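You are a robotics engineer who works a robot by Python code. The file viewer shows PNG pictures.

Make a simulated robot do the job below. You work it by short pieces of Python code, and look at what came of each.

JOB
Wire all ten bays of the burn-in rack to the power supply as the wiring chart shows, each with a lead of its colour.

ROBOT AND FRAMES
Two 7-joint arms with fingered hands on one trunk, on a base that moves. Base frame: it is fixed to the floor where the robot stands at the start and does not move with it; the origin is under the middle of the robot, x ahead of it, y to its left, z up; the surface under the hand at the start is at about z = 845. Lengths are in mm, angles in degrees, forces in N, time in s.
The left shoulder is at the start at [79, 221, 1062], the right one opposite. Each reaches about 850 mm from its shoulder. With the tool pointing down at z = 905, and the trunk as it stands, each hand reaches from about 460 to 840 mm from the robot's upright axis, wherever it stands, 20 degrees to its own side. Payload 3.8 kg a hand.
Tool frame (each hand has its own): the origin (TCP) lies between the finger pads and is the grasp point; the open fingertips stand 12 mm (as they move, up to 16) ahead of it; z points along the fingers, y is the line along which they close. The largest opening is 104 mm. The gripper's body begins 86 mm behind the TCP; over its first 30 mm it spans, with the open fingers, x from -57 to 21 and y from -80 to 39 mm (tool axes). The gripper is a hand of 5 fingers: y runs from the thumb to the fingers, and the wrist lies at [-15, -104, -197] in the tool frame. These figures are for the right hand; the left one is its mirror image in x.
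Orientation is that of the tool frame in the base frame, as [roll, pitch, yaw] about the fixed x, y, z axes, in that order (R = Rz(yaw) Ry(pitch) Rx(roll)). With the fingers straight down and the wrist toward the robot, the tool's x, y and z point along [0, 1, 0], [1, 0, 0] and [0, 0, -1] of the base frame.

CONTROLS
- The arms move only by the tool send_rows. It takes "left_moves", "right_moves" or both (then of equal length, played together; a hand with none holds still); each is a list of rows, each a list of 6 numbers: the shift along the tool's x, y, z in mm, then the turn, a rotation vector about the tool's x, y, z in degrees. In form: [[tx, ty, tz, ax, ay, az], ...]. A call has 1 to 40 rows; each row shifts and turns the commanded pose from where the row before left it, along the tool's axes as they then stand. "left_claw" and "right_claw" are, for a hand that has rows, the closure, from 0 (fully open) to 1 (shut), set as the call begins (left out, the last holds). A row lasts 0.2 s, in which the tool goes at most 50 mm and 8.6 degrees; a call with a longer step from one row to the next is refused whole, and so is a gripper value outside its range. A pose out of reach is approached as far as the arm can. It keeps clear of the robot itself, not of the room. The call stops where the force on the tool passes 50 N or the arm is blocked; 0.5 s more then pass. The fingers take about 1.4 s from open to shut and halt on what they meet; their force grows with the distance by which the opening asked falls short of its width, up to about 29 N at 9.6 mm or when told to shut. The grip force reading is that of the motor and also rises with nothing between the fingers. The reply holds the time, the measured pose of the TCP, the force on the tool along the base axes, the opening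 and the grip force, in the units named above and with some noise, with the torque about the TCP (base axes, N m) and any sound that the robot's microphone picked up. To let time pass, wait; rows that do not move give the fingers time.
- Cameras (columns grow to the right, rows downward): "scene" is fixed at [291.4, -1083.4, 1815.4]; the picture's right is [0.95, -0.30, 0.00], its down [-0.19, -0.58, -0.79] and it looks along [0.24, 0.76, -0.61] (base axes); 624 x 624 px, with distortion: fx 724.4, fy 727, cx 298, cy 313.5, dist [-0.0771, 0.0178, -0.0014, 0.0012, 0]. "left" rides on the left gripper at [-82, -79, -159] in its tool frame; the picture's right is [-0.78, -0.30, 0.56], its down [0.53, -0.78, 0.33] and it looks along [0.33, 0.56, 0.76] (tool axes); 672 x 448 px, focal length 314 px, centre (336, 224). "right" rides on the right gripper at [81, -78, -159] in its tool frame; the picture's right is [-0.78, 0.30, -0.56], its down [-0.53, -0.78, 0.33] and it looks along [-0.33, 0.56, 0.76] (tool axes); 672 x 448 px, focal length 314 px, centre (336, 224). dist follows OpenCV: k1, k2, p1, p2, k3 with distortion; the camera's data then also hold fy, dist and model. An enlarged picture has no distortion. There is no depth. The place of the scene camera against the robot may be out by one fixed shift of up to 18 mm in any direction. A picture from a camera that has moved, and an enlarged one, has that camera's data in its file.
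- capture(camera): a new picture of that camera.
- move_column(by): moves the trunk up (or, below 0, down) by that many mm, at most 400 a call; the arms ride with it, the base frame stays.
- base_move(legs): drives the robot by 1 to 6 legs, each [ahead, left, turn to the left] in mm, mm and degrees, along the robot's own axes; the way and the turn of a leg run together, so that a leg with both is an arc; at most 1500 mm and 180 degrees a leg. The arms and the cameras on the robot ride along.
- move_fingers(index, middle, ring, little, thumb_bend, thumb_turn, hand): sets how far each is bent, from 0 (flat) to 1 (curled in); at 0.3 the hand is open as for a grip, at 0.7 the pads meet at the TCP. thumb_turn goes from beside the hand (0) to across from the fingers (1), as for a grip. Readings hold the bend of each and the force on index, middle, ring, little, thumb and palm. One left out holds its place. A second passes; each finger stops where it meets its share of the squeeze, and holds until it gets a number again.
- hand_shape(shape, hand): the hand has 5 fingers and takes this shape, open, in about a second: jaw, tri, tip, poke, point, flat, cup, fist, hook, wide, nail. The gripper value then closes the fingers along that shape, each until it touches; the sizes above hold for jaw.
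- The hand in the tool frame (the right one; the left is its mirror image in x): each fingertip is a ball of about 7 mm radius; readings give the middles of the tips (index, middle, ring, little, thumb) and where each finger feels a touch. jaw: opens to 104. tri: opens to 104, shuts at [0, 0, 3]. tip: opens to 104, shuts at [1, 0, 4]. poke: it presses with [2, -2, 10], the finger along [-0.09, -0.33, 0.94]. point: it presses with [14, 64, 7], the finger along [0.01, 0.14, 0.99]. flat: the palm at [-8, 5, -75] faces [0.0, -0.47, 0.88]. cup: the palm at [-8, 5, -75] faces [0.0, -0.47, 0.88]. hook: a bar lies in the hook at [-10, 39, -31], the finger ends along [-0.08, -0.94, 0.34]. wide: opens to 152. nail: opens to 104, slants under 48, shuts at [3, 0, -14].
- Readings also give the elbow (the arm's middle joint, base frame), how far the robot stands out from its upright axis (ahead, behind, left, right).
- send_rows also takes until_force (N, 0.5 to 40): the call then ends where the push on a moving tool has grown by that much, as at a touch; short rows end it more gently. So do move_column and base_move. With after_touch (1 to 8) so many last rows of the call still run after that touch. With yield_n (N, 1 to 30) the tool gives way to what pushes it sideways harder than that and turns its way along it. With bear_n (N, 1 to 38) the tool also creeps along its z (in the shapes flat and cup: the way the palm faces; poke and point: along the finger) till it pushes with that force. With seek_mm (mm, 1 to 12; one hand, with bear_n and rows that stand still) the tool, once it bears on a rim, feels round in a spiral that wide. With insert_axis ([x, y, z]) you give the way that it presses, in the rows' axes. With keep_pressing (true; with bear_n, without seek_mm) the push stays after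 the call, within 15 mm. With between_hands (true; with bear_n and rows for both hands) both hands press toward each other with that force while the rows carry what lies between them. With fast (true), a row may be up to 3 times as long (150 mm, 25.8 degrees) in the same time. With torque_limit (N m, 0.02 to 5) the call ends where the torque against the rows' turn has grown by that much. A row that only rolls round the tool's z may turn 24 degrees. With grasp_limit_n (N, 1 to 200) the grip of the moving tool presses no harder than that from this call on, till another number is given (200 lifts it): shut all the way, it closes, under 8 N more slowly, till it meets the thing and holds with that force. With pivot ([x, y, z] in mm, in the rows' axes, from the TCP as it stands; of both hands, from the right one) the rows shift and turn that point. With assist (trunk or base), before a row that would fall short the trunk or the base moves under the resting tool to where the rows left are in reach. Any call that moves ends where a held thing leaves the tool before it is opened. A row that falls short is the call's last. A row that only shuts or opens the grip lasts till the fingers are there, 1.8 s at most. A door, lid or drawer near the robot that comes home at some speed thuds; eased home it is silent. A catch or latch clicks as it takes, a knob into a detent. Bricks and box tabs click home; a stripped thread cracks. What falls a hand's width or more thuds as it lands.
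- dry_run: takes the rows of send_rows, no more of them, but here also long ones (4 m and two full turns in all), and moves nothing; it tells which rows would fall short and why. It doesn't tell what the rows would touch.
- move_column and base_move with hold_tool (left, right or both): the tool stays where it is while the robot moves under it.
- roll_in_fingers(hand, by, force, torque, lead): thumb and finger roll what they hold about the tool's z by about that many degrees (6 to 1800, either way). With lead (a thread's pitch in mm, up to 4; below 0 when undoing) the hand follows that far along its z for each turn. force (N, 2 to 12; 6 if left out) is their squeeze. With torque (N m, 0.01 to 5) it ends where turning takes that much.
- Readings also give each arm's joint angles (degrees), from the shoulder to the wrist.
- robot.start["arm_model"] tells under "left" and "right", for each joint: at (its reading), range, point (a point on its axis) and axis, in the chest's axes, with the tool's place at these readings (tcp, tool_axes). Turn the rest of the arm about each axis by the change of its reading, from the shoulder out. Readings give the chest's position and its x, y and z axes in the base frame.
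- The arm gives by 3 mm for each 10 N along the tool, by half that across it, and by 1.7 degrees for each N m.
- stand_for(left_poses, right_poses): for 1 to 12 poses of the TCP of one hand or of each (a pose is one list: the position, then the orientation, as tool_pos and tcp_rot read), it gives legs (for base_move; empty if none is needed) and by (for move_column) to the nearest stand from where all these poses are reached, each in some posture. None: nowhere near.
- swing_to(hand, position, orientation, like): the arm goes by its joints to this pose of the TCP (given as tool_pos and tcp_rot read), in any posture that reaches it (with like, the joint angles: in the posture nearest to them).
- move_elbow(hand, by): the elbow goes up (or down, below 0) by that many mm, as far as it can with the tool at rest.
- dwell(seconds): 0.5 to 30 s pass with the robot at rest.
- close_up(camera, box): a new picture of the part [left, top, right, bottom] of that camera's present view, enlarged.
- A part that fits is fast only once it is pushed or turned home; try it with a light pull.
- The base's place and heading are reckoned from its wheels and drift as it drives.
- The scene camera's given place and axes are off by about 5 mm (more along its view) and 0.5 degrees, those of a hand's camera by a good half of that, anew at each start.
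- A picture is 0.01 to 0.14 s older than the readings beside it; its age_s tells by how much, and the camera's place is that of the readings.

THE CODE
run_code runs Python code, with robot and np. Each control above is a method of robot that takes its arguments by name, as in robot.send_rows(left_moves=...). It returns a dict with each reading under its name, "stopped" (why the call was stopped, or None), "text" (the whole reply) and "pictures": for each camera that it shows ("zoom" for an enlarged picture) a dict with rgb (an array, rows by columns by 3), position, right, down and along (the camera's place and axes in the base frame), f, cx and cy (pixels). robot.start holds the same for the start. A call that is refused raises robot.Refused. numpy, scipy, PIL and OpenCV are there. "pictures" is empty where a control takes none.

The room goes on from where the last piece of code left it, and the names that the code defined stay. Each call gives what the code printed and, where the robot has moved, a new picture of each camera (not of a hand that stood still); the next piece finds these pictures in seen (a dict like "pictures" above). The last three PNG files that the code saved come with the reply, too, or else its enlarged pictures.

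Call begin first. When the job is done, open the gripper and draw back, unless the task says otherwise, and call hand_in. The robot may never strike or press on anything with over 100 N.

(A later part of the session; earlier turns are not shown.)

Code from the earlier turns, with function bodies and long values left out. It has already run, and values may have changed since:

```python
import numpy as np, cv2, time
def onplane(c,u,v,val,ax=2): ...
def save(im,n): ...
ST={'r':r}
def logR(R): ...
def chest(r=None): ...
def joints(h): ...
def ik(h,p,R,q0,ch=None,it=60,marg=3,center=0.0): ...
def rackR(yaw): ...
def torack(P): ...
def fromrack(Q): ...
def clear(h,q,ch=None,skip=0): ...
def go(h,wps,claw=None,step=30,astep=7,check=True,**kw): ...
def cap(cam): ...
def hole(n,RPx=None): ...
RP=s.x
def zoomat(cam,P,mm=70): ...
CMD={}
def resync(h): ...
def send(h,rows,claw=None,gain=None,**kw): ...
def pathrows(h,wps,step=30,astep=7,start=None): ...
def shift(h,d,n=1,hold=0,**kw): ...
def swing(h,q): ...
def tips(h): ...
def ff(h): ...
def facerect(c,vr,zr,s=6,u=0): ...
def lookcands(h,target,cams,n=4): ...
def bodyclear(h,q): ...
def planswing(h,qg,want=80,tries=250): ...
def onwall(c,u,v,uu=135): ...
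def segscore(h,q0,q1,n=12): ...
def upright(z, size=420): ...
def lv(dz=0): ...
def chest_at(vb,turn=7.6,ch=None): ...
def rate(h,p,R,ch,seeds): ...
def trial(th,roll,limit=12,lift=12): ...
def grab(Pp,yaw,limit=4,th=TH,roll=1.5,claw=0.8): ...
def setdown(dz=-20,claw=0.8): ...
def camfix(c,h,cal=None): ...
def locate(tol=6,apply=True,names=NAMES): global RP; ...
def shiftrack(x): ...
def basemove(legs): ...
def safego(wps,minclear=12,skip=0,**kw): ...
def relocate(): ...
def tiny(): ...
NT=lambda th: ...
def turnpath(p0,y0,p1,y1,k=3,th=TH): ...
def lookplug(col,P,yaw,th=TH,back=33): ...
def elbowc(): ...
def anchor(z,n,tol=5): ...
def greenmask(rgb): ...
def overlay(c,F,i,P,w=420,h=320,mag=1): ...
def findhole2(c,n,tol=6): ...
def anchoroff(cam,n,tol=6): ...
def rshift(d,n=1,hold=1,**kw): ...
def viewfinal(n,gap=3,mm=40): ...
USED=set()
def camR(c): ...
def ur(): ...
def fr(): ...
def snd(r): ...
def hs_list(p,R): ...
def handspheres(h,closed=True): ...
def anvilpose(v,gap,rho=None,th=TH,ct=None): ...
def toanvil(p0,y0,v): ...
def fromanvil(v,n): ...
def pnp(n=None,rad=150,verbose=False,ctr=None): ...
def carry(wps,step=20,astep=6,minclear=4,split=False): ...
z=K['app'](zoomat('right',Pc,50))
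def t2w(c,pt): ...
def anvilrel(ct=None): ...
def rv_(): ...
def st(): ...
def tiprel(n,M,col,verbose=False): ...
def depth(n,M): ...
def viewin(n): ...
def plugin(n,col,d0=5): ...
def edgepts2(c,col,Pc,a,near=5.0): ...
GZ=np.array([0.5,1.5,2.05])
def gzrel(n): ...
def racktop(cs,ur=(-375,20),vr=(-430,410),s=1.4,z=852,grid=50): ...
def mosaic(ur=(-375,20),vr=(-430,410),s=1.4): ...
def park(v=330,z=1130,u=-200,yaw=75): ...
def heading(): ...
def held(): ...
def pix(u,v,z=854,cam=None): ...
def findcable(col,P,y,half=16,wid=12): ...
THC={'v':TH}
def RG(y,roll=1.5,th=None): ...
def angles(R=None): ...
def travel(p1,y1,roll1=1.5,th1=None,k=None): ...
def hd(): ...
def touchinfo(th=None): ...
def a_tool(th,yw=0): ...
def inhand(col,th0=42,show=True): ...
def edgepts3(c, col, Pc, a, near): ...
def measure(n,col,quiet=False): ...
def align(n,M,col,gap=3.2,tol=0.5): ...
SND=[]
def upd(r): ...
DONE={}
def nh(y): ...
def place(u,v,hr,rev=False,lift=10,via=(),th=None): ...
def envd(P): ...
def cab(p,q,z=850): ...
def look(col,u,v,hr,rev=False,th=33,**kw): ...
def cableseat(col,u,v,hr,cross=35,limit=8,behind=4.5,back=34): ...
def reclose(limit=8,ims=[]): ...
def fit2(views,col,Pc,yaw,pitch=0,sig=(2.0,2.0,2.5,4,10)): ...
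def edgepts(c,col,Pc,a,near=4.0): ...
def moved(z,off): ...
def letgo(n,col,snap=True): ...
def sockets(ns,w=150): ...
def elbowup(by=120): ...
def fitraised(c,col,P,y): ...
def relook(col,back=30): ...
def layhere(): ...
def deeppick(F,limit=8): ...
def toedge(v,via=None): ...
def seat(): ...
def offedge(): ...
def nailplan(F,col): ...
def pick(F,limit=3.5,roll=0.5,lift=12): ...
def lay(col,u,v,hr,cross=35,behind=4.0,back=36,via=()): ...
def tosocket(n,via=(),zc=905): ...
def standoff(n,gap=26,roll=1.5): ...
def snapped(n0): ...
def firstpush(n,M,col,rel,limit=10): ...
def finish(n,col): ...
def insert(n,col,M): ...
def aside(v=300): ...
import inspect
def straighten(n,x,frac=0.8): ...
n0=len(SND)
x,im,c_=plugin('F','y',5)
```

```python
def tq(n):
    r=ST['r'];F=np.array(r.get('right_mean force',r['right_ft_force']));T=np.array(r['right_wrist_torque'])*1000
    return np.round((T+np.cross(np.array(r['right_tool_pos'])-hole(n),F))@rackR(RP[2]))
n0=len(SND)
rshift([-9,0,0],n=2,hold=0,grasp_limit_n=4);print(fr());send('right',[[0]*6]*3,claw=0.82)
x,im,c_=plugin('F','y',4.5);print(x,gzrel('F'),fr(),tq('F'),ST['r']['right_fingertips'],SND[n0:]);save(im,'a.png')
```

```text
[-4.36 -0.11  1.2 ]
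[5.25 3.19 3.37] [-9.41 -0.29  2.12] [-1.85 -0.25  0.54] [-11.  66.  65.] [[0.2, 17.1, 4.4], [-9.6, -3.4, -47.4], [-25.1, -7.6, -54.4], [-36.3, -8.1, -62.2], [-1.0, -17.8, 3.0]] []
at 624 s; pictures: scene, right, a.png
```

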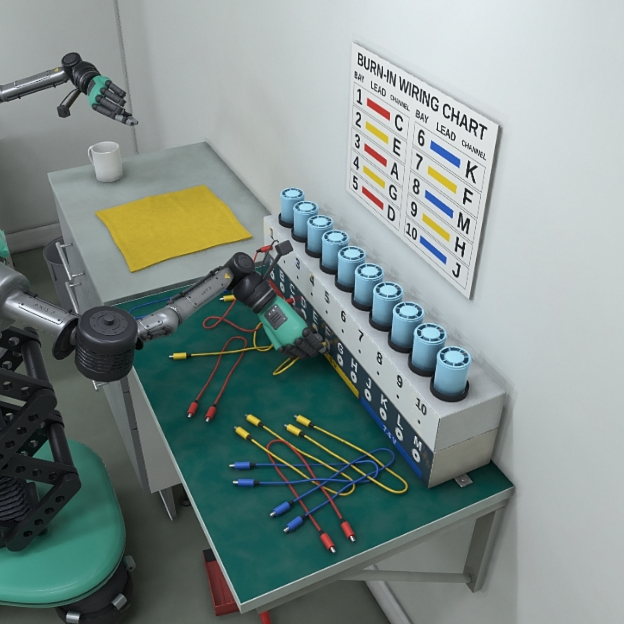

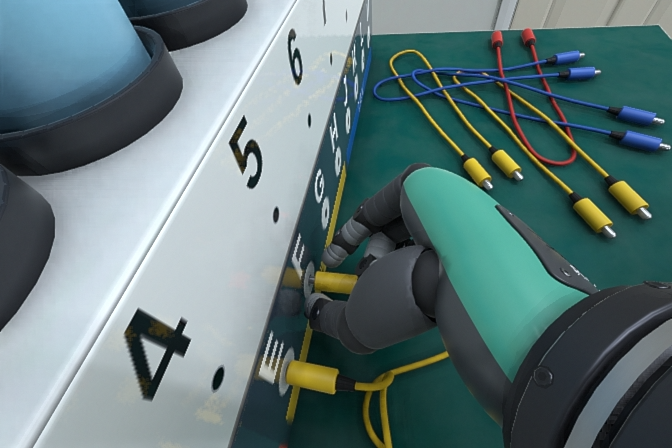

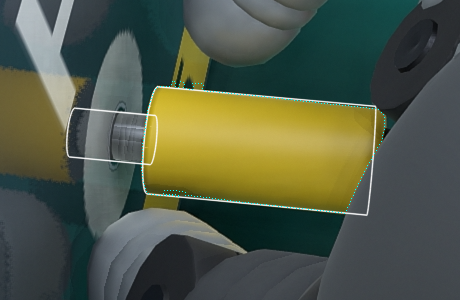

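```python
def home(n,col,c_,limit=22,yawrel=-3,look_=True):
    cr=torack(c_)-torack(hole(n));tg=np.array([cr[0]-4.0,0.4*cr[1],0.4*cr[2]])
    p,R=CMD['right'];y_,t_,r_=angles();Rn=RG(RP[2]+yawrel,1.5,t_);g=gzrel(n)
    if np.linalg.norm(logR(Rn@R.T))>2:
        pn=p+R@GZ-Rn@GZ+rackR(RP[2])@((tg-g)*0.95);go('right',[(pn,Rn)],step=8,astep=4,check=False);send('right',[[0]*6])
    for i in range(4):
        g=gzrel(n)
        if abs(g[0]-tg[0])<1.5 and np.hypot(*(g-tg)[1:])<0.8:break
        rshift((tg-g)*(0.95 if i==0 else 0.6),hold=1)
    T0=tq(n);send('right',[[0]*6]*6,claw=1.0,grasp_limit_n=limit);t=touchinfo();n0=len(SND);log=[]
    for i in range(12):
        T=tq(n)-T0*0.5;f=fr();d=4.5 if i==0 else 2.0 if f[0]>-13 else 0.7
        dv=np.clip(-T[2]/20*0.35,-1.5,1.5) if abs(T[2])>30 else 0;dz=np.clip(T[1]/20*0.3,-1.2,1.2) if abs(T[1])>40 else 0
        r=rshift([d,dv,dz],n=2 if i==0 else 1,hold=2);tp=r['right_fingertips']
        log.append((np.round(fr(),1).tolist(),tq(n).tolist()[1:],round(tp[0][0]-tp[4][0],1)))
        if snapped(n0) or r['stopped'] or fr()[0]<-21 or not held():break
    print('regrip',t,'T0',T0,'snap',snapped(n0))
    if look_ or not snapped(n0):
        for l in log:print('   ',l)
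    if not snapped(n0): save(viewin(n),'a.png');raise RuntimeError('no snap')
    letgo(n,col)
def finish(n,col):
    USED.add(n);THC['v']=angles()[1];bay=n.isdigit()
    rshift([max(-3,0.3*fr()[0]),0,0],hold=0,grasp_limit_n=4);send('right',[[0]*6]*2,claw=0.83)
    x,im,c_=plugin(n,col,4.5);cr=torack(c_)-torack(hole(n));print('released',x,cr)
    if x[0]<(1.2 if bay else 2.5) or np.hypot(cr[1],cr[2])>4.5: save(im,'a.png');raise RuntimeError('plug not in')
    home(n,col,c_)
home('F','y',c_);print(DONE);save(sockets(['C','E','F','1']),'a.png')
```

```text
SOUND ['heard: snap']
regrip [-0.  -0.8 20.4] T0 [13. 18. 30.] snap True
    ([-7.7, -1.4, -0.2], [9.0, -36.0], 3.9)
    ([-9.9, -2.4, -0.0], [-3.0, 15.0], 3.9)
    ([-11.9, -2.9, 0.6], [27.0, 18.0], 4.4)
    ([-13.6, -2.7, 0.4], [34.0, -43.0], 5.6)
    ([-14.1, -2.4, -0.2], [13.0, -56.0], 5.3)
    ([-14.8, -4.0, 0.2], [25.0, -25.0], 6.3)
    ([-15.9, -4.3, 0.2], [62.0, -62.0], 7.6)
    ([-11.8, -5.8, -0.1], [-6.0, -42.0], 7.7)
pull 2.0 then [9.36 1.57 2.99]
{'E': ('y', True, np.float64(9.2)), '1': ('r', True, np.float64(7.4)), 'F': ('y', True, np.float64(9.4))}
at 640 s; pictures: scene, right, a.png
```

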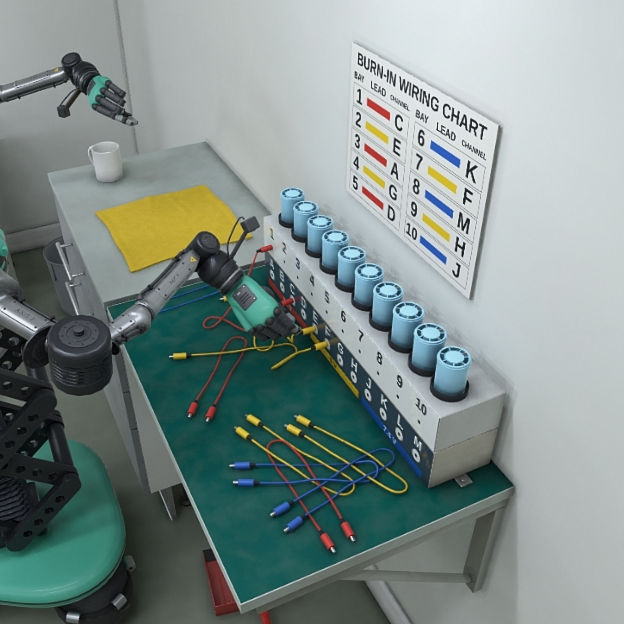

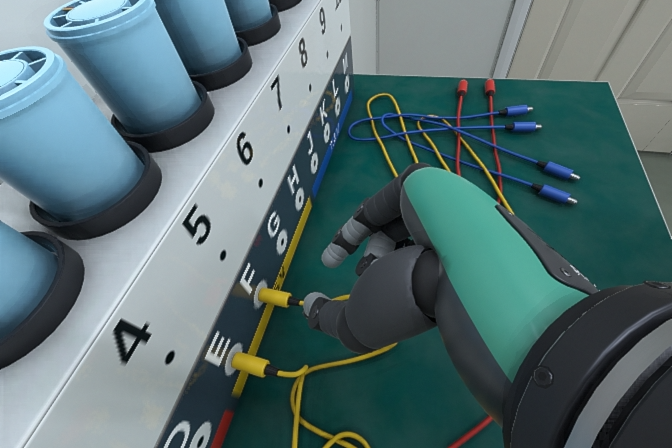

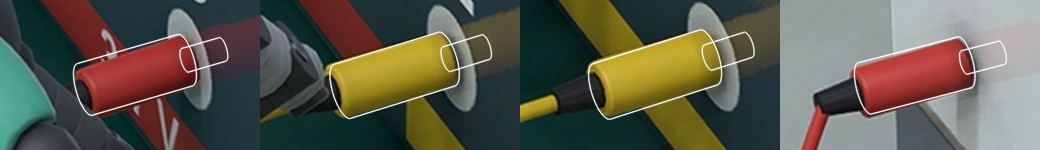

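```python
aside(300);im=mosaic();save(im,'a.png');print(elbowc(),ST['r']['right_joint angles'])
```

```text
254 [90.0, 64.0, -64.2, 128.3, 57.1, -65.2, 113.2]
at 642 s; pictures: scene, right, a.png
```

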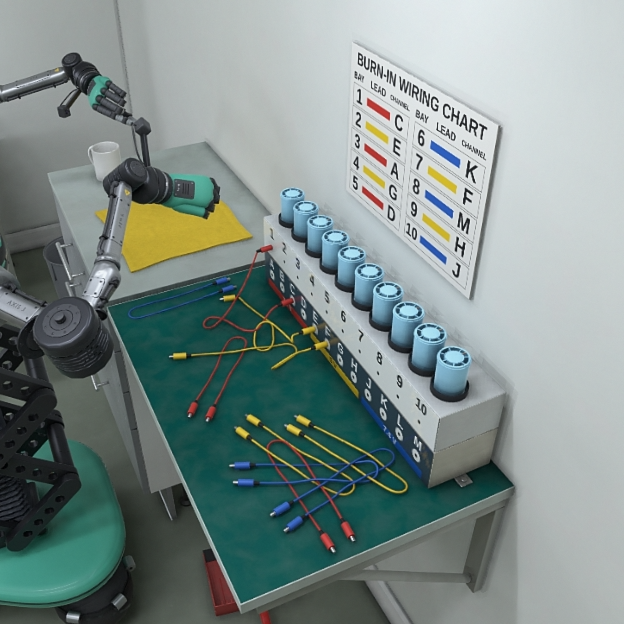

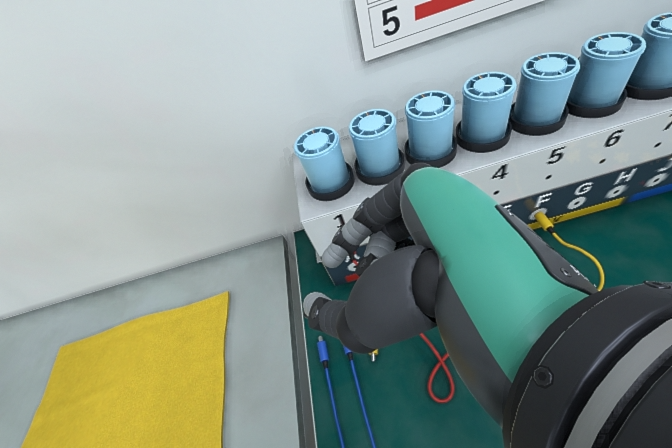

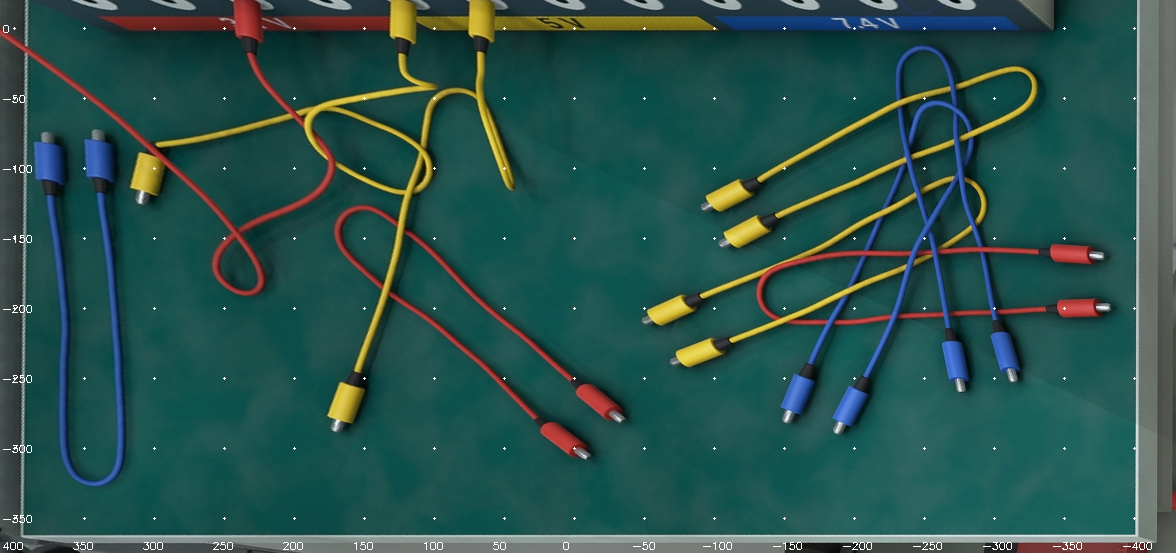

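```python
import linecache
F=look('r',-293,7,-125,rev=True);ims=[F['im'][74:374,130:530]]
shift('right',[0,0,10],n=1)
r=upd(robot.hand_shape(shape='nail',hand='right'));r=send('right',[[0]*6]*3,claw=0.78);print(r['right_width'],r['right_fingertips'])
tp=np.array(r['right_fingertips']);GN=(tp[0]+tp[4])/2;print(GN)
y=F['y'];Rg=RG(y,0.5,22);Pc=np.r_[F['p'][:2],856.]
go('right',[(Pc+[0,0,25]-Rg@GN,Rg),(Pc+[0,0,8]-Rg@GN,Rg)]);send('right',[[0]*6])
r=shift('right',[0,0,-14],n=8,until_force=2.5);print(r['stopped'],r['right_finger forces'],fr(),r['right_touch'],(CMD['right'][0]+CMD['right'][1]@GN))
save(np.hstack(ims+[zoomat('right',Pc,70)['rgb'][74:374,130:530],zoomat('scene',Pc+[0,0,15],130)['rgb'][162:462,112:512]]),'a.png')
```

```text
look [-294.45    6.78  853.  ] hand heading 53.2 inl 0.84
nails: along 0 open 20 shift 0 clear 11.2 between 0 raised 0.0
23.4 [[2.4, 18.2, -14.5], [-9.6, -4.0, -46.3], [-24.6, -6.8, -54.7], [-36.3, -9.4, -61.9], [2.1, -19.5, -15.1]]
[  2.25  -0.65 -14.8 ]
stopped in row 4 (right hand): the force on the tool changed by as much as was asked; the commanded pose now lies on the row's line, as far along as the tool got [1.5, 0.1, 0.0, 0.1, 0.0, 0.0] [0.07 0.5  0.6 ] [[-2.6, 34.6, -16.5], None, None, None, None] [ 399.35 -105.6   861.86]
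at 652 s; pictures: scene, right, a.png
```

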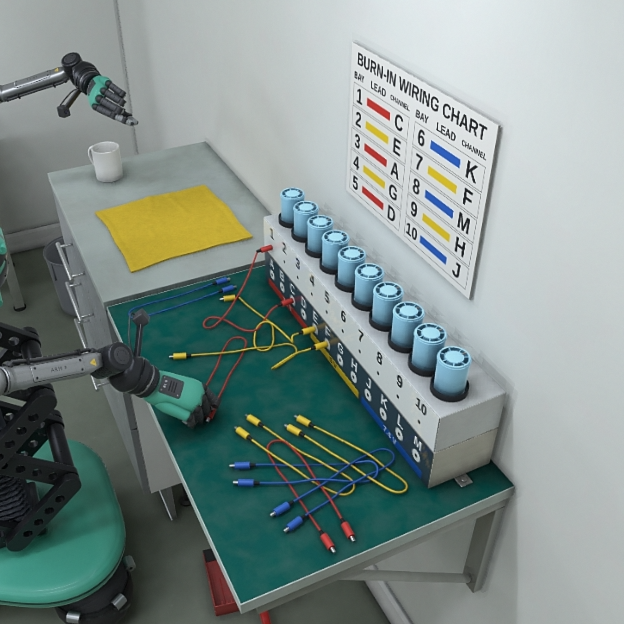

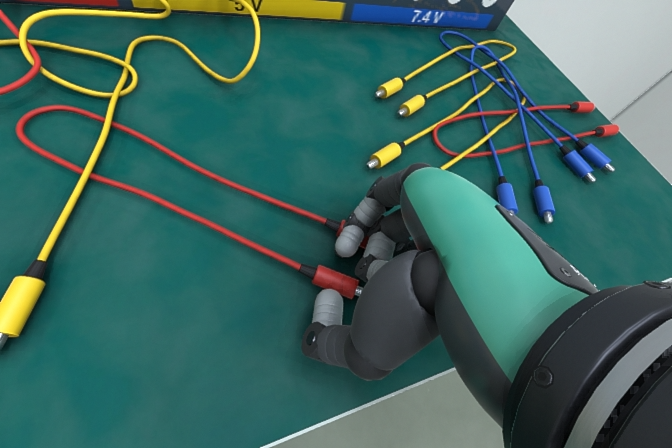

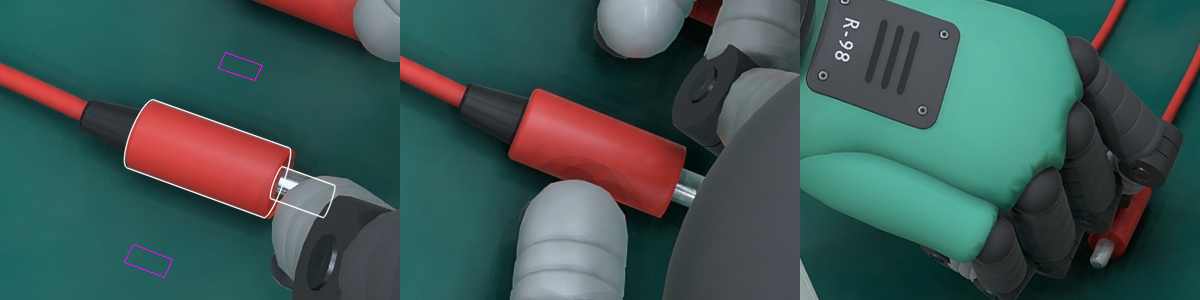

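```python
shift('right',[0,0,45],n=2)
F=look('y',-266,163,168,th=22,zoff=20,back=22);ims=[F['im'][74:374,130:530]]
r=send('right',[[0]*6]*2,claw=0.78)
y=F['y'];Rg=RG(y,0.5,22);Pc=np.r_[F['p'][:2],856.]
go('right',[(Pc+[0,0,25]-Rg@GN,Rg),(Pc+[0,0,6]-Rg@GN,Rg)]);send('right',[[0]*6])
r=shift('right',[0,0,-12],n=8,until_force=2.5);print(r['stopped'],r['right_finger forces'],fr(),r['right_touch'],(CMD['right'][0]+CMD['right'][1]@GN))
r=shift('right',[0,0,-1.5],n=1,hold=2);print(r['right_finger forces'],fr(),r['right_touch'],(CMD['right'][0]+CMD['right'][1]@GN),r['right_fingertips'])
save(np.hstack(ims+[zoomat('right',Pc,70)['rgb'][74:374,130:530],zoomat('scene',Pc+[0,0,15],130)['rgb'][162:462,112:512]]),'a.png')
```

```text
look [-269.64  162.97  853.  ] hand heading 160.1 inl 0.83
nails: along 0 open 20 shift 0 clear 20 between 0 raised 0.0
stopped in row 8 (right hand): the force on the tool changed by as much as was asked; the commanded pose now lies on the row's line, as far along as the tool got [0.2, 0.0, 0.0, 0.0, 0.7, 0.0] [ 0.17 -0.23  0.5 ] [[-3.5, 22.6, -8.0], None, None, None, [-1.9, -22.2, -7.8]] [404.21  51.6  853.57]
[1.9, 0.0, 0.1, 0.0, 2.1, 0.1] [-0.11  0.25  3.23] [[-2.8, 21.7, -8.3], None, None, None, [-1.6, -22.5, -7.4]] [404.12  51.49 852.2 ] [[2.1, 19.0, -13.9], [-9.2, -4.1, -47.1], [-25.4, -6.3, -54.2], [-36.0, -7.7, -61.5], [2.7, -19.3, -14.3]]
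at 663 s; pictures: scene, right, a.png
```

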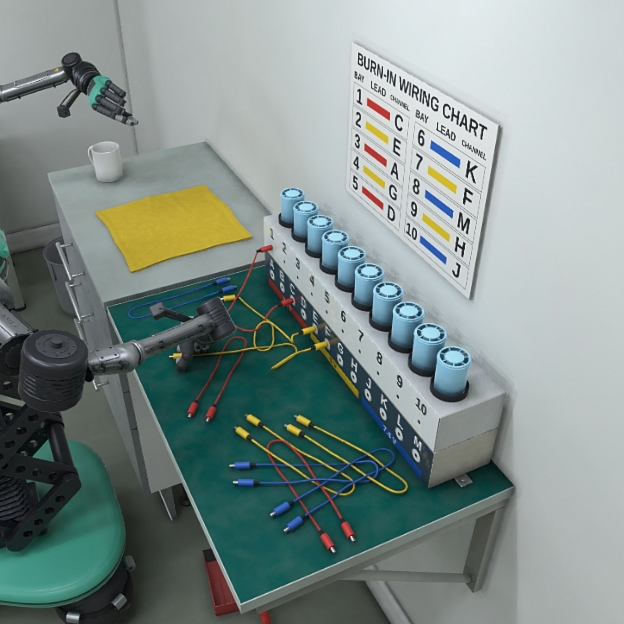

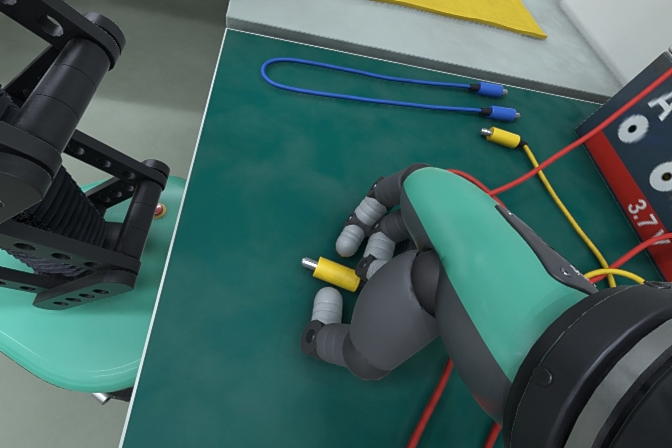

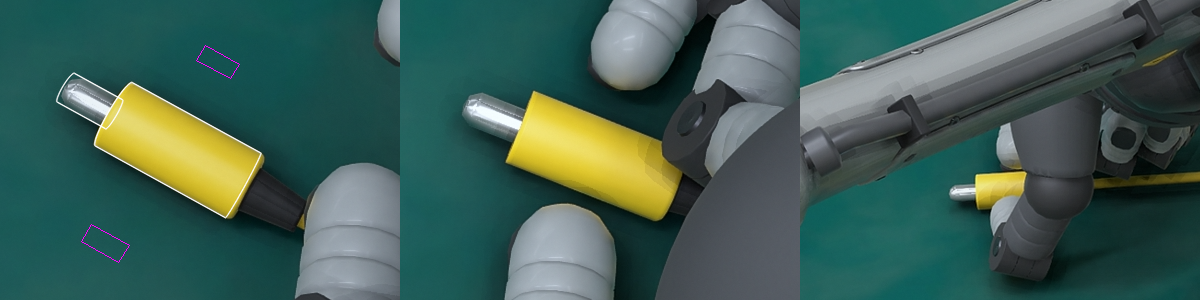

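```python
r=send('right',[[0]*6]*6,claw=1.0,grasp_limit_n=5);print(r['right_finger forces'],fr(),r['right_touch'],r['right_fingertips'])
r=shift('right',[0,0,16],n=2,hold=2);print(r['right_finger forces'],fr(),r['right_touch'],r['right_fingertips'])
Pc=CMD['right'][0]+CMD['right'][1]@GN
ims=[zoomat('right',Pc,70)['rgb'][74:374,130:530],zoomat('scene',Pc,80)['rgb'][162:462,112:512]]
r=send('right',[[0]*6]*10,claw=1.0,grasp_limit_n=10);print(r['right_finger forces'],fr(),r['right_touch'],r['right_fingertips'])
save(np.hstack(ims+[zoomat('right',Pc,70)['rgb'][74:374,130:530]]),'a.png')
```

```text
[5.1, 0.0, 0.0, 0.1, 3.6, 0.1] [0.09 0.09 3.03] [[2.0, 6.5, -11.1], None, None, None, [1.5, -6.5, -13.6]] [[4.5, 10.5, -13.8], [-8.9, -4.4, -52.7], [-25.4, -7.3, -59.8], [-36.6, -7.8, -66.0], [2.6, -13.4, -15.9]]
[2.4, 0.0, 0.1, 0.0, 2.5, 0.0] [-0.29 -0.18  0.54] [[2.0, 4.6, -12.8], None, None, None, [2.3, -6.4, -13.3]] [[3.1, 9.9, -14.1], [-9.4, -2.7, -53.8], [-24.8, -5.3, -62.1], [-36.6, -6.5, -67.8], [2.6, -12.8, -15.0]]
[3.2, 0.0, 0.1, 0.1, 3.1, 0.0] [-0.05 -0.08 -0.01] [[2.6, 5.4, -13.1], None, None, None, [3.1, -7.5, -14.8]] [[4.4, 9.8, -14.0], [-9.2, -2.8, -54.9], [-26.0, -6.3, -63.1], [-36.6, -6.5, -67.8], [3.2, -13.5, -15.3]]
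at 668 s; pictures: scene, right, a.png
```

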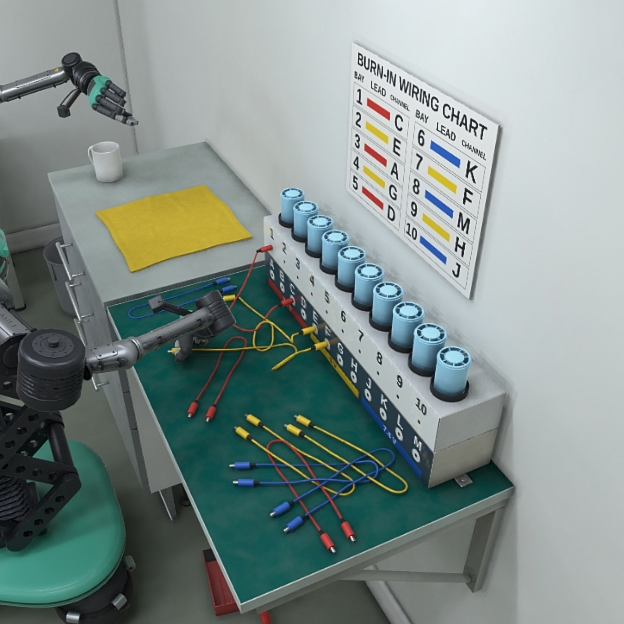

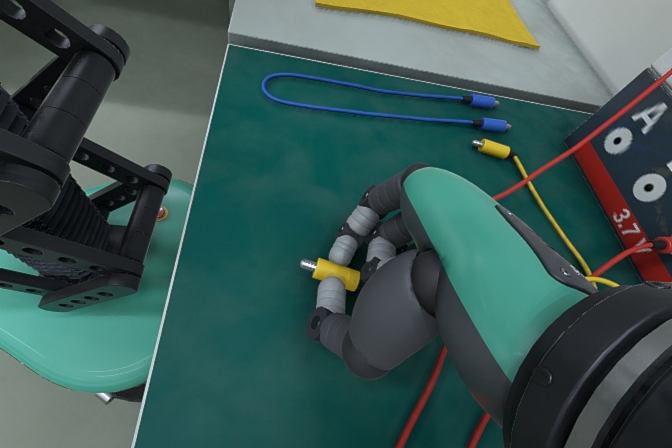

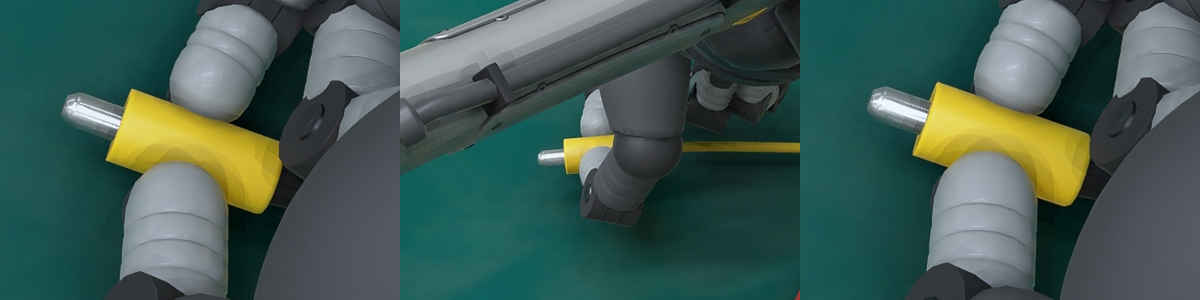

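```python
THC['v']=22
for lim in (14,20,30):
    r=send('right',[[0]*6]*10,claw=1.0,grasp_limit_n=lim);print(lim,r['right_grip_force'],r['right_bend']);st()
ims=[zoomat('right',Pc,70)['rgb'][74:374,130:530]]
r=upd(robot.dwell(seconds=15));st()
save(np.hstack(ims+[zoomat('right',Pc,70)['rgb'][74:374,130:530]]),'a.png')
```

```text
14 6.0 [0.75, 1.0, 1.0, 1.0, 0.5, 1.0]
[ 0.01  0.11 -0.15] [ 2.4  2.3 22.2] [4.8, 0.0, 0.1, 0.0, 4.7, 0.1] 6.6 [4.2, 8.7, -14.5] [3.2, -13.5, -15.3] None
20 9.2 [0.75, 1.0, 1.0, 1.0, 0.5, 1.0]
[ 0.05 -0.03 -0.17] [ 3.5  1.4 20.4] [6.8, 0.1, 0.1, 0.0, 7.2, 0.0] 6.2 [4.2, 8.7, -14.5] [3.5, -11.7, -13.8] None
30 13.3 [0.75, 1.0, 1.0, 1.0, 0.5, 1.0]
[ 0.1  -0.1  -0.22] [ 3.9  1.2 20.4] [10.9, 0.0, 0.0, 0.0, 10.9, 0.1] 5.9 [4.2, 8.7, -14.5] [3.5, -11.7, -13.8] None
[ 0.04 -0.07 -0.01] [ 2.8  3.2 20.4] [13.7, 0.0, 0.0, 0.0, 14.6, 0.0] 4.7 [9.8, 8.4, -13.0] [3.7, -12.0, -14.5] None
at 689 s; pictures: scene, a.png
```

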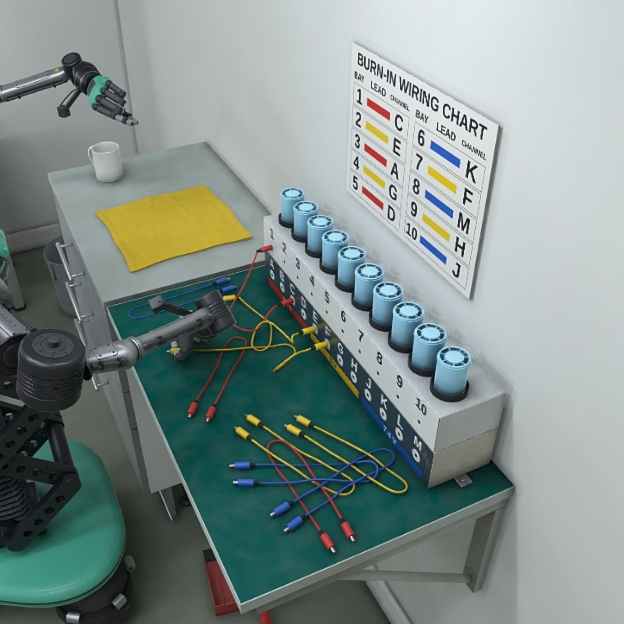

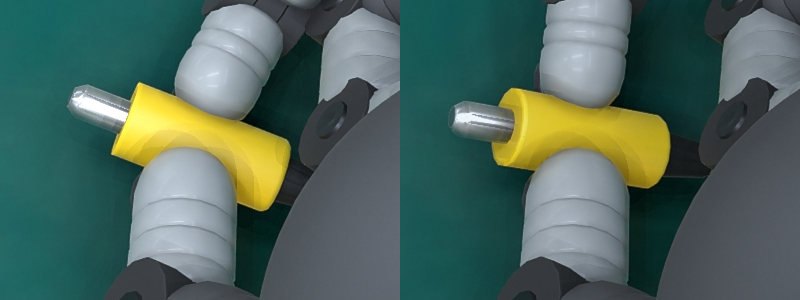

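```python
send('right',[[0]*6]*2,claw=1.0,grasp_limit_n=8)
r=shift('right',[0,0,-15],n=8,until_force=1.5);send('right',[[0]*6]*3,claw=0.78);shift('right',[0,0,60],n=2)
r=upd(robot.hand_shape(shape='tip',hand='right'));r=send('right',[[0]*6]*2,claw=0.8)
carry(travel(fromrack([-300,0,935]),60,1.0,33),step=40,astep=8)
F=look('r',-294,7,-127,rev=True);ims=[F['im'][74:374,130:530]]
save(np.hstack(ims),'a.png')
```

```text
look [-295.63    5.24  853.  ] hand heading 53.3 inl 0.86
nails: along 0 open 20 shift 0 clear 11.2 between 0 raised 0.0
at 703 s; pictures: scene, right, a.png
```

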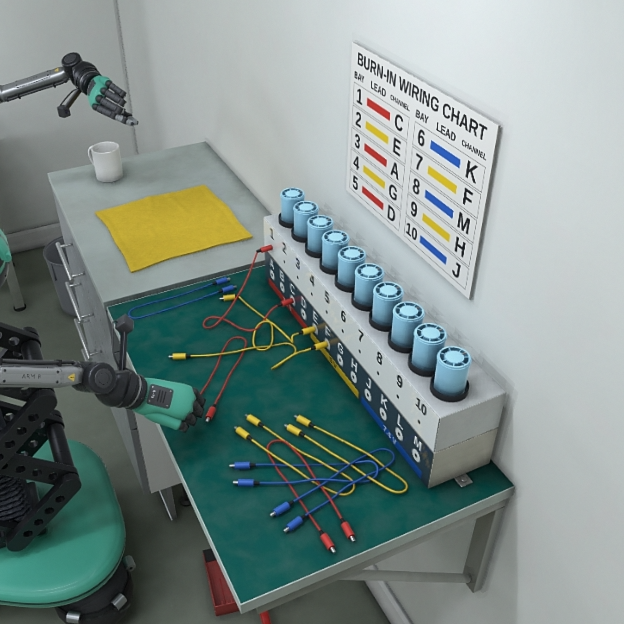

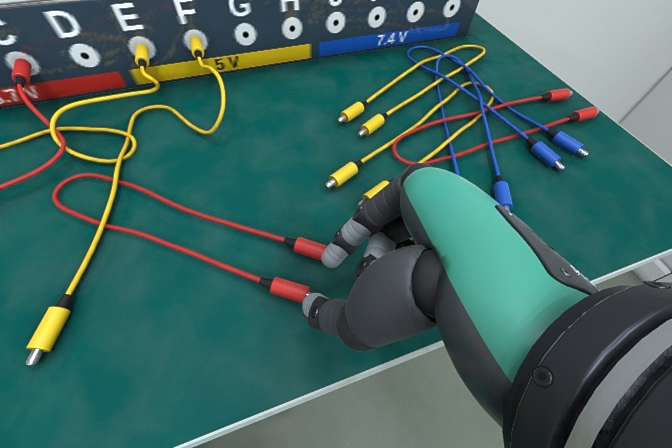

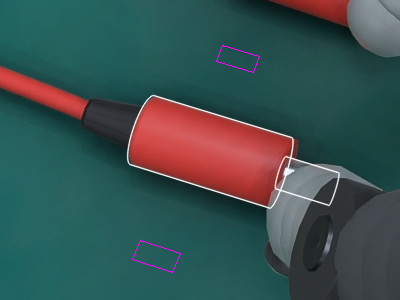

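```python
def crop(F): return F['im'][74:374,130:530]
F=look('r',-267,-18,-128,rev=True);ims=[crop(F)]
pick(F)
ok=place(-222,-12,-3,rev=True,via=[(-258,-25,872),(-240,-25,872)]);print(ok,angles(),elbowc())
save(np.hstack(ims+[zoomat('right',fromrack([-222,-12,853]),140)['rgb'][74:374,130:530]]),'a.png')
```

```text
look [-267.83  -19.83  853.  ] hand heading 50.8 inl 0.84
nails: along 0 open 20 shift 0 clear 9.5 between 0 raised 0.0
down z 857.9 [0.8, 0.0, 0.0, 0.0, 2.8, 0.0]
[ 0.31  0.06 -0.5 ] [ 2.   2.8 21.2] [2.6, 0.1, 0.0, 0.0, 2.7, 0.1] 5.9 [0.9, 9.5, 3.8] [0.6, -11.7, 2.7] None
True (np.float64(184.6267918231386), np.float64(33.00143503607903), np.float64(0.5031996125505662)) 132
at 721 s; pictures: scene, right, a.png
```

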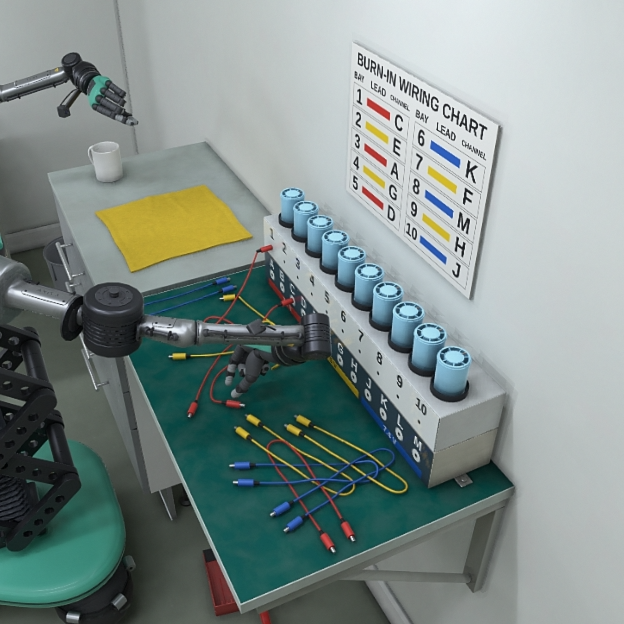

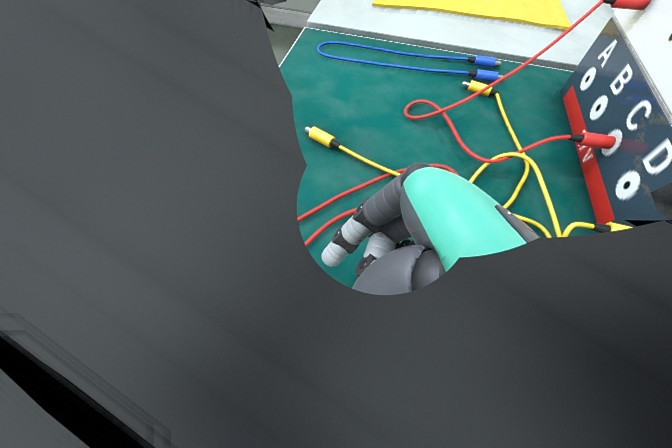

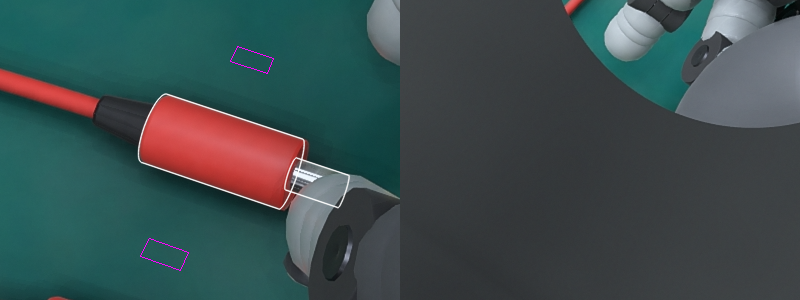

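```python
def spix(px,py,z=853):
    c=camfix(cap('scene'),'scene');return np.round(torack(onplane(c,px,py,z))[:2])
print(spix(234,404))
carry(travel(fromrack([-230,200,1000]),60,1.0,33),step=40,astep=8)
save(mosaic((-375,0),(-130,260),1.6),'a.png')
```

```text
[-219.  -15.]
{'err': 7.3, 'clear': 47, 'marg': 1, 'armarm': 375, 'jump': 17, 'q': array([ 59.,  81., -46., 143.,  50., -75., 111.])} right hand would fall short: row 3 (row 3: joint 4 at its end (1 is at the shoulder); short by 6.0 mm and 3.0 degrees; the last pose is in reach with the trunk moved by 50.0 mm; with assist the robot looks for a place from which the rows are in reach)
right fingertips at the last pose, as now bent (base frame): [[454.0, 86.0, 996.0], [418.0, 66.0, 1035.0], [406.0, 51.0, 1034.0], [398.0, 40.0, 1033
Traceback (most recent call last):
  File "code118", line 4, in <module>
    carry(travel(fromrack([-230,200,1000]),60,1.0,33),step=40,astep=8)
    ~~~~~^^^^^^^^^^^^^^^^^^^^^^^^^^^^^^^^^^^^^^^^^^^^^^^^^^^^^^^^^^^^^
  File "code55", line 27, in carry
    if 'every row is in reach' not in d or s['clear']<minclear or s['armarm']<30: print(s,d[:400]);raise RuntimeError('unsafe')
                                                                                                   ^^^^^^^^^^^^^^^^^^^^^^^^^^^^
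RuntimeError: unsafe
at 721 s; pictures: scene
```

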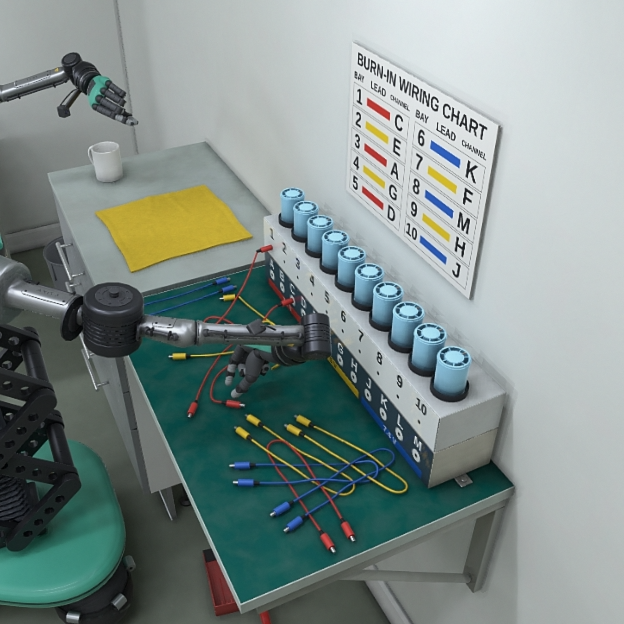

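```python
def shead(p,q):
    a=spix(*p);b=spix(*q);return (a+b)/2,round(np.degrees(np.arctan2(b[1]-a[1],b[0]-a[0])))
P_,h_=shead((226,402),(243,406));print(P_,h_)
F=look('r',-219,-15,h_);ims=[crop(F)]
z=zoomat('scene',fromrack([-220,60,850]),260);save(np.hstack([cv2.resize(racktop([z],(-330,-100),(-60,190),1.3),None,fx=1,fy=1)[:299],crop(F)[:299]]),'a.png')
```

```text
[-217.5  -16. ] -44
{'err': 50.7, 'clear': 29, 'marg': 1, 'armarm': 442, 'jump': 26, 'q': array([  48.,   70.,  -51.,  118.,   39., -114.,  171.])} right hand would fall short: row 6, 7 (row 6: joint 6, 7 at its end (1 is at the shoulder); short by 5.0 mm and 17.0 degrees; another posture of the arm reaches the last pose; with assist the robot looks for a place from which the rows are in reach)
right fingertips at the last pose, as now bent (base frame): [[444.0, -117.0, 882.0], [428.0, -78.0, 921.0], [415.0, -65.0, 920.0], [405.0, -56.0, 919
Traceback (most recent call last):
  File "code119", line 4, in <module>
    F=look('r',-219,-15,h_);ims=[crop(F)]
  File "code86", line 25, in look
    F=_look(col,u,v,hr,rev=rev,th=th,**kw);z=F['c'];F['p0']=np.array([F['x'][0],F['x'][1],853.]);nailplan(F,col);COL['c']=col;return F
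  File "code74", line 19, in look
    carry(w,step=40,astep=8);send('right',[[0]*6],claw=0.8)
    ~~~~~^^^^^^^^^^^^^^^^^^^
  File "code55", line 27, in carry
    if 'every row is in reach' not in d or s['clear']<minclear or s['armarm']<30: print(s,d[:400]);raise RuntimeError('unsafe')
                                                                                                   ^^^^^^^^^^^^^^^^^^^^^^^^^^^^
RuntimeError: unsafe
at 721 s; pictures: scene
```

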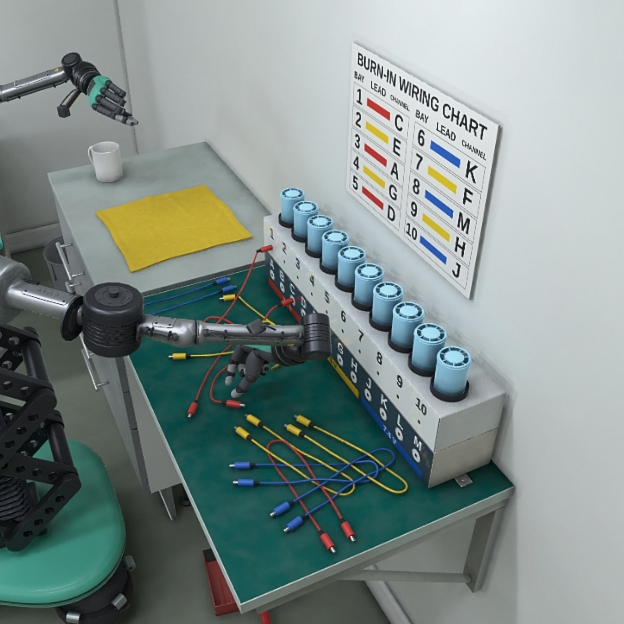

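```python
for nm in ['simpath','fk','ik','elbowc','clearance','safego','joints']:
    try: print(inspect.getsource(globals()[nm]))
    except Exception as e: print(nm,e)
print([j['range'] for j in robot.start['arm_model']['right']['joints']] if 'joints' in robot.start['arm_model']['right'] else robot.start['arm_model']['right'])
print(joints('right'),ST['r']['right_elbow'])
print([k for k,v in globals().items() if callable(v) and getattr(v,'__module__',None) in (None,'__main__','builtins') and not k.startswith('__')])
```

```text
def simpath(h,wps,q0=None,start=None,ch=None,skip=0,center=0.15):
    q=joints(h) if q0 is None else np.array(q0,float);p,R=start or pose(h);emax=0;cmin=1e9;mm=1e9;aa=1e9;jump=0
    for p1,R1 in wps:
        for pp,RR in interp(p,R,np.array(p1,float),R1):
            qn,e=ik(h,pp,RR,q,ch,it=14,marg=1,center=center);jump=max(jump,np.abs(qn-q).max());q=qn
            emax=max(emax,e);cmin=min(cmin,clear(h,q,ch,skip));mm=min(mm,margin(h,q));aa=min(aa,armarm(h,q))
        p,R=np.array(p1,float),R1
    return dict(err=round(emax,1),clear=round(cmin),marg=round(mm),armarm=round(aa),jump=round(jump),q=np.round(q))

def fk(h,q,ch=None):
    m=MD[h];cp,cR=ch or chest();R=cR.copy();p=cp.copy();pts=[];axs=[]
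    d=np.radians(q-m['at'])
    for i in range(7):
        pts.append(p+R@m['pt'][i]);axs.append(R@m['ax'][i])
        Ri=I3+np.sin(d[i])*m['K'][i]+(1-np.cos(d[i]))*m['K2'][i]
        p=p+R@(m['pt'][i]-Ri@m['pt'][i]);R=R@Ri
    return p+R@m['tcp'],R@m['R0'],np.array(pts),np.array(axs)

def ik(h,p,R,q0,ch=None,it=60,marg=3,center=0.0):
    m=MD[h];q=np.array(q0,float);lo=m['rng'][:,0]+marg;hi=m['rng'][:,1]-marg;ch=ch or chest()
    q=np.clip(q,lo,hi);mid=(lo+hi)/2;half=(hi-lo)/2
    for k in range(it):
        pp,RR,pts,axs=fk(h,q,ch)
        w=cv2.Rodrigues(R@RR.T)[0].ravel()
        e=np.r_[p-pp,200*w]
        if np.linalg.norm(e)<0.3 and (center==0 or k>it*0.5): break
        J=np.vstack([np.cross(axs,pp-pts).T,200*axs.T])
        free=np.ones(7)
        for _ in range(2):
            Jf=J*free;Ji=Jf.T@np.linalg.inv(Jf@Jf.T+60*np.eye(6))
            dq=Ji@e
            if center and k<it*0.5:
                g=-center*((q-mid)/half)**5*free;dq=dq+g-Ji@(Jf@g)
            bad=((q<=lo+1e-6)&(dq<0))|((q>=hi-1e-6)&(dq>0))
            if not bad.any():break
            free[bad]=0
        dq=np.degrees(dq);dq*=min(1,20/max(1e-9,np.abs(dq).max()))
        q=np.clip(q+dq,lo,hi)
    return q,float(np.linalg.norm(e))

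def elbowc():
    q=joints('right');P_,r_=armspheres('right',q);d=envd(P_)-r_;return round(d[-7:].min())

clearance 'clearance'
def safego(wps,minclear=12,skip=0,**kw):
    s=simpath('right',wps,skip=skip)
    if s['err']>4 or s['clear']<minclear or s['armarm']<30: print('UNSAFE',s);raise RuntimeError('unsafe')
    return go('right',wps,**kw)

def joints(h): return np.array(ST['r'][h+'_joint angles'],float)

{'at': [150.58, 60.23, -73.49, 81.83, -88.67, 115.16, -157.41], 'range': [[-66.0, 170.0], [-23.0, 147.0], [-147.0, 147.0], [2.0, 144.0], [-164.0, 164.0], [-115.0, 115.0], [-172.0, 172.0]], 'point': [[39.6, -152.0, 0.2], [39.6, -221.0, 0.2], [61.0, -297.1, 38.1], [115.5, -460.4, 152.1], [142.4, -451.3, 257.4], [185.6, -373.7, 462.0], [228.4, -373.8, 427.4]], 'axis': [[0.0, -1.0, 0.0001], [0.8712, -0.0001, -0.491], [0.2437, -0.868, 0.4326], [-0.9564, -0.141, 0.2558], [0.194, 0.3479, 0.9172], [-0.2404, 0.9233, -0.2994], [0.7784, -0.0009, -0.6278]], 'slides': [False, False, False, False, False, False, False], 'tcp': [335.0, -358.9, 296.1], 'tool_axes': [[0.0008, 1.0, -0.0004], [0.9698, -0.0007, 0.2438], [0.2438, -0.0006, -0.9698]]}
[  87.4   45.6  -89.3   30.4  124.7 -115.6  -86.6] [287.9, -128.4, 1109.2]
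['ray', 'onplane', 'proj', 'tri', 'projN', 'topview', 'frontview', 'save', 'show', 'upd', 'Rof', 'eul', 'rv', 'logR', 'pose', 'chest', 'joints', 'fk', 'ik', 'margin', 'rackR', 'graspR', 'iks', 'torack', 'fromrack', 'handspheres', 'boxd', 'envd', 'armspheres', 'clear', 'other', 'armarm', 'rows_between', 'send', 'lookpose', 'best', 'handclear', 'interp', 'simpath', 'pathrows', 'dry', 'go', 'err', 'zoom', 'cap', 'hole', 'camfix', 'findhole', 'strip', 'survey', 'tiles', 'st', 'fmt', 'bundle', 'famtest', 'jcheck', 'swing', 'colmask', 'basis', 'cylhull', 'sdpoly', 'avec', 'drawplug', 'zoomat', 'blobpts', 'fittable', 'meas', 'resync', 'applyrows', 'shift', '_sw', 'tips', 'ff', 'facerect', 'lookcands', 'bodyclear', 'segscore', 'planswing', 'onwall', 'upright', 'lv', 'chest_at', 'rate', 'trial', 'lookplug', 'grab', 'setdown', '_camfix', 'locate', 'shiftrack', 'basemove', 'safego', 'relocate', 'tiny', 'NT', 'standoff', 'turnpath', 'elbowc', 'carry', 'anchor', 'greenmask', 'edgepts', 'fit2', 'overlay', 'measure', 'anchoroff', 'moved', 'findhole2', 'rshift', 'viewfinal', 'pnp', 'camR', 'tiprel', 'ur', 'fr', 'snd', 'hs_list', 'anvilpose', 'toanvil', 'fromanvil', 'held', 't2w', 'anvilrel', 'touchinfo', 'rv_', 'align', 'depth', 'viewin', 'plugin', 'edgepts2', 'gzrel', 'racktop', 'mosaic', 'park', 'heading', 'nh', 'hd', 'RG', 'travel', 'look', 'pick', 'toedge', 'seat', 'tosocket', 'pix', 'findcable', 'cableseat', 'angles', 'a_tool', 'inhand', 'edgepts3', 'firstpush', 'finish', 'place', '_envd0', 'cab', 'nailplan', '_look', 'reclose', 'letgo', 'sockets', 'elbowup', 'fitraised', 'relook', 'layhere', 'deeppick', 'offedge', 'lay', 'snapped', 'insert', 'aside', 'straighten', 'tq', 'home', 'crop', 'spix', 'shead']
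at 721 s; pictures: none, as the robot has not moved
```

```python
cp,cR=chest();vb0=torack(np.r_[ST['r']['robot x, y, heading'][:2],0])[1];print(vb0,cp)
def chv(vb,dz=0,du=0): return cp+rackR(RP[2])@np.array([du,vb-vb0,dz]),cR
qmid=np.array([77,55,-75,95,45,-75,110.])
def sweep(u,v,ch,z=858,th=33):
    p=fromrack([u,v,z]);out={}
    q0,e=ik('right',p,RG(60+RP[2],0.5,th),qmid,ch,it=80,marg=2,center=0.15)
    if e>2:return None
    for sg in (1,-1):
        q=q0;h=60
        while -130<h<260:
            qn,e=ik('right',p,RG(h+sg*10+RP[2],0.5,th),q,ch,it=40,marg=2,center=0.15)
            if e>2 or clear('right',qn,ch,4)<10:break
            q=qn;h+=sg*10
        out[sg]=h
    return out[-1],out[1]
for vb in (408,300,200,100,0):
    print(vb,[((u,v),sweep(u,v,chv(vb))) for u,v in ((-220,200),(-220,0),(-220,-150),(-220,-300),(-120,-120),(-180,-360))])
```

```text
410.1187597035126 [ -22.6  241.7 1153.1]
408 [((-220, 200), (60, 60)), ((-220, 0), (60, 60)), ((-220, -150), (60, 60)), ((-220, -300), (60, 60)), ((-120, -120), (60, 60)), ((-180, -360), None)]
300 [((-220, 200), (60, 60)), ((-220, 0), (60, 60)), ((-220, -150), (60, 60)), ((-220, -300), (60, 60)), ((-120, -120), (60, 60)), ((-180, -360), (60, 60))]
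200 [((-220, 200), (60, 60)), ((-220, 0), (60, 60)), ((-220, -150), (60, 60)), ((-220, -300), (60, 60)), ((-120, -120), (60, 60)), ((-180, -360), (60, 60))]
100 [((-220, 200), (60, 60)), ((-220, 0), (60, 60)), ((-220, -150), (60, 60)), ((-220, -300), (60, 60)), ((-120, -120), (60, 60)), ((-180, -360), (60, 60))]
0 [((-220, 200), (60, 60)), ((-220, 0), (60, 60)), ((-220, -150), (60, 60)), ((-220, -300), (60, 60)), ((-120, -120), (60, 60)), ((-180, -360), (60, 60))]
at 721 s; pictures: none, as the robot has not moved
```

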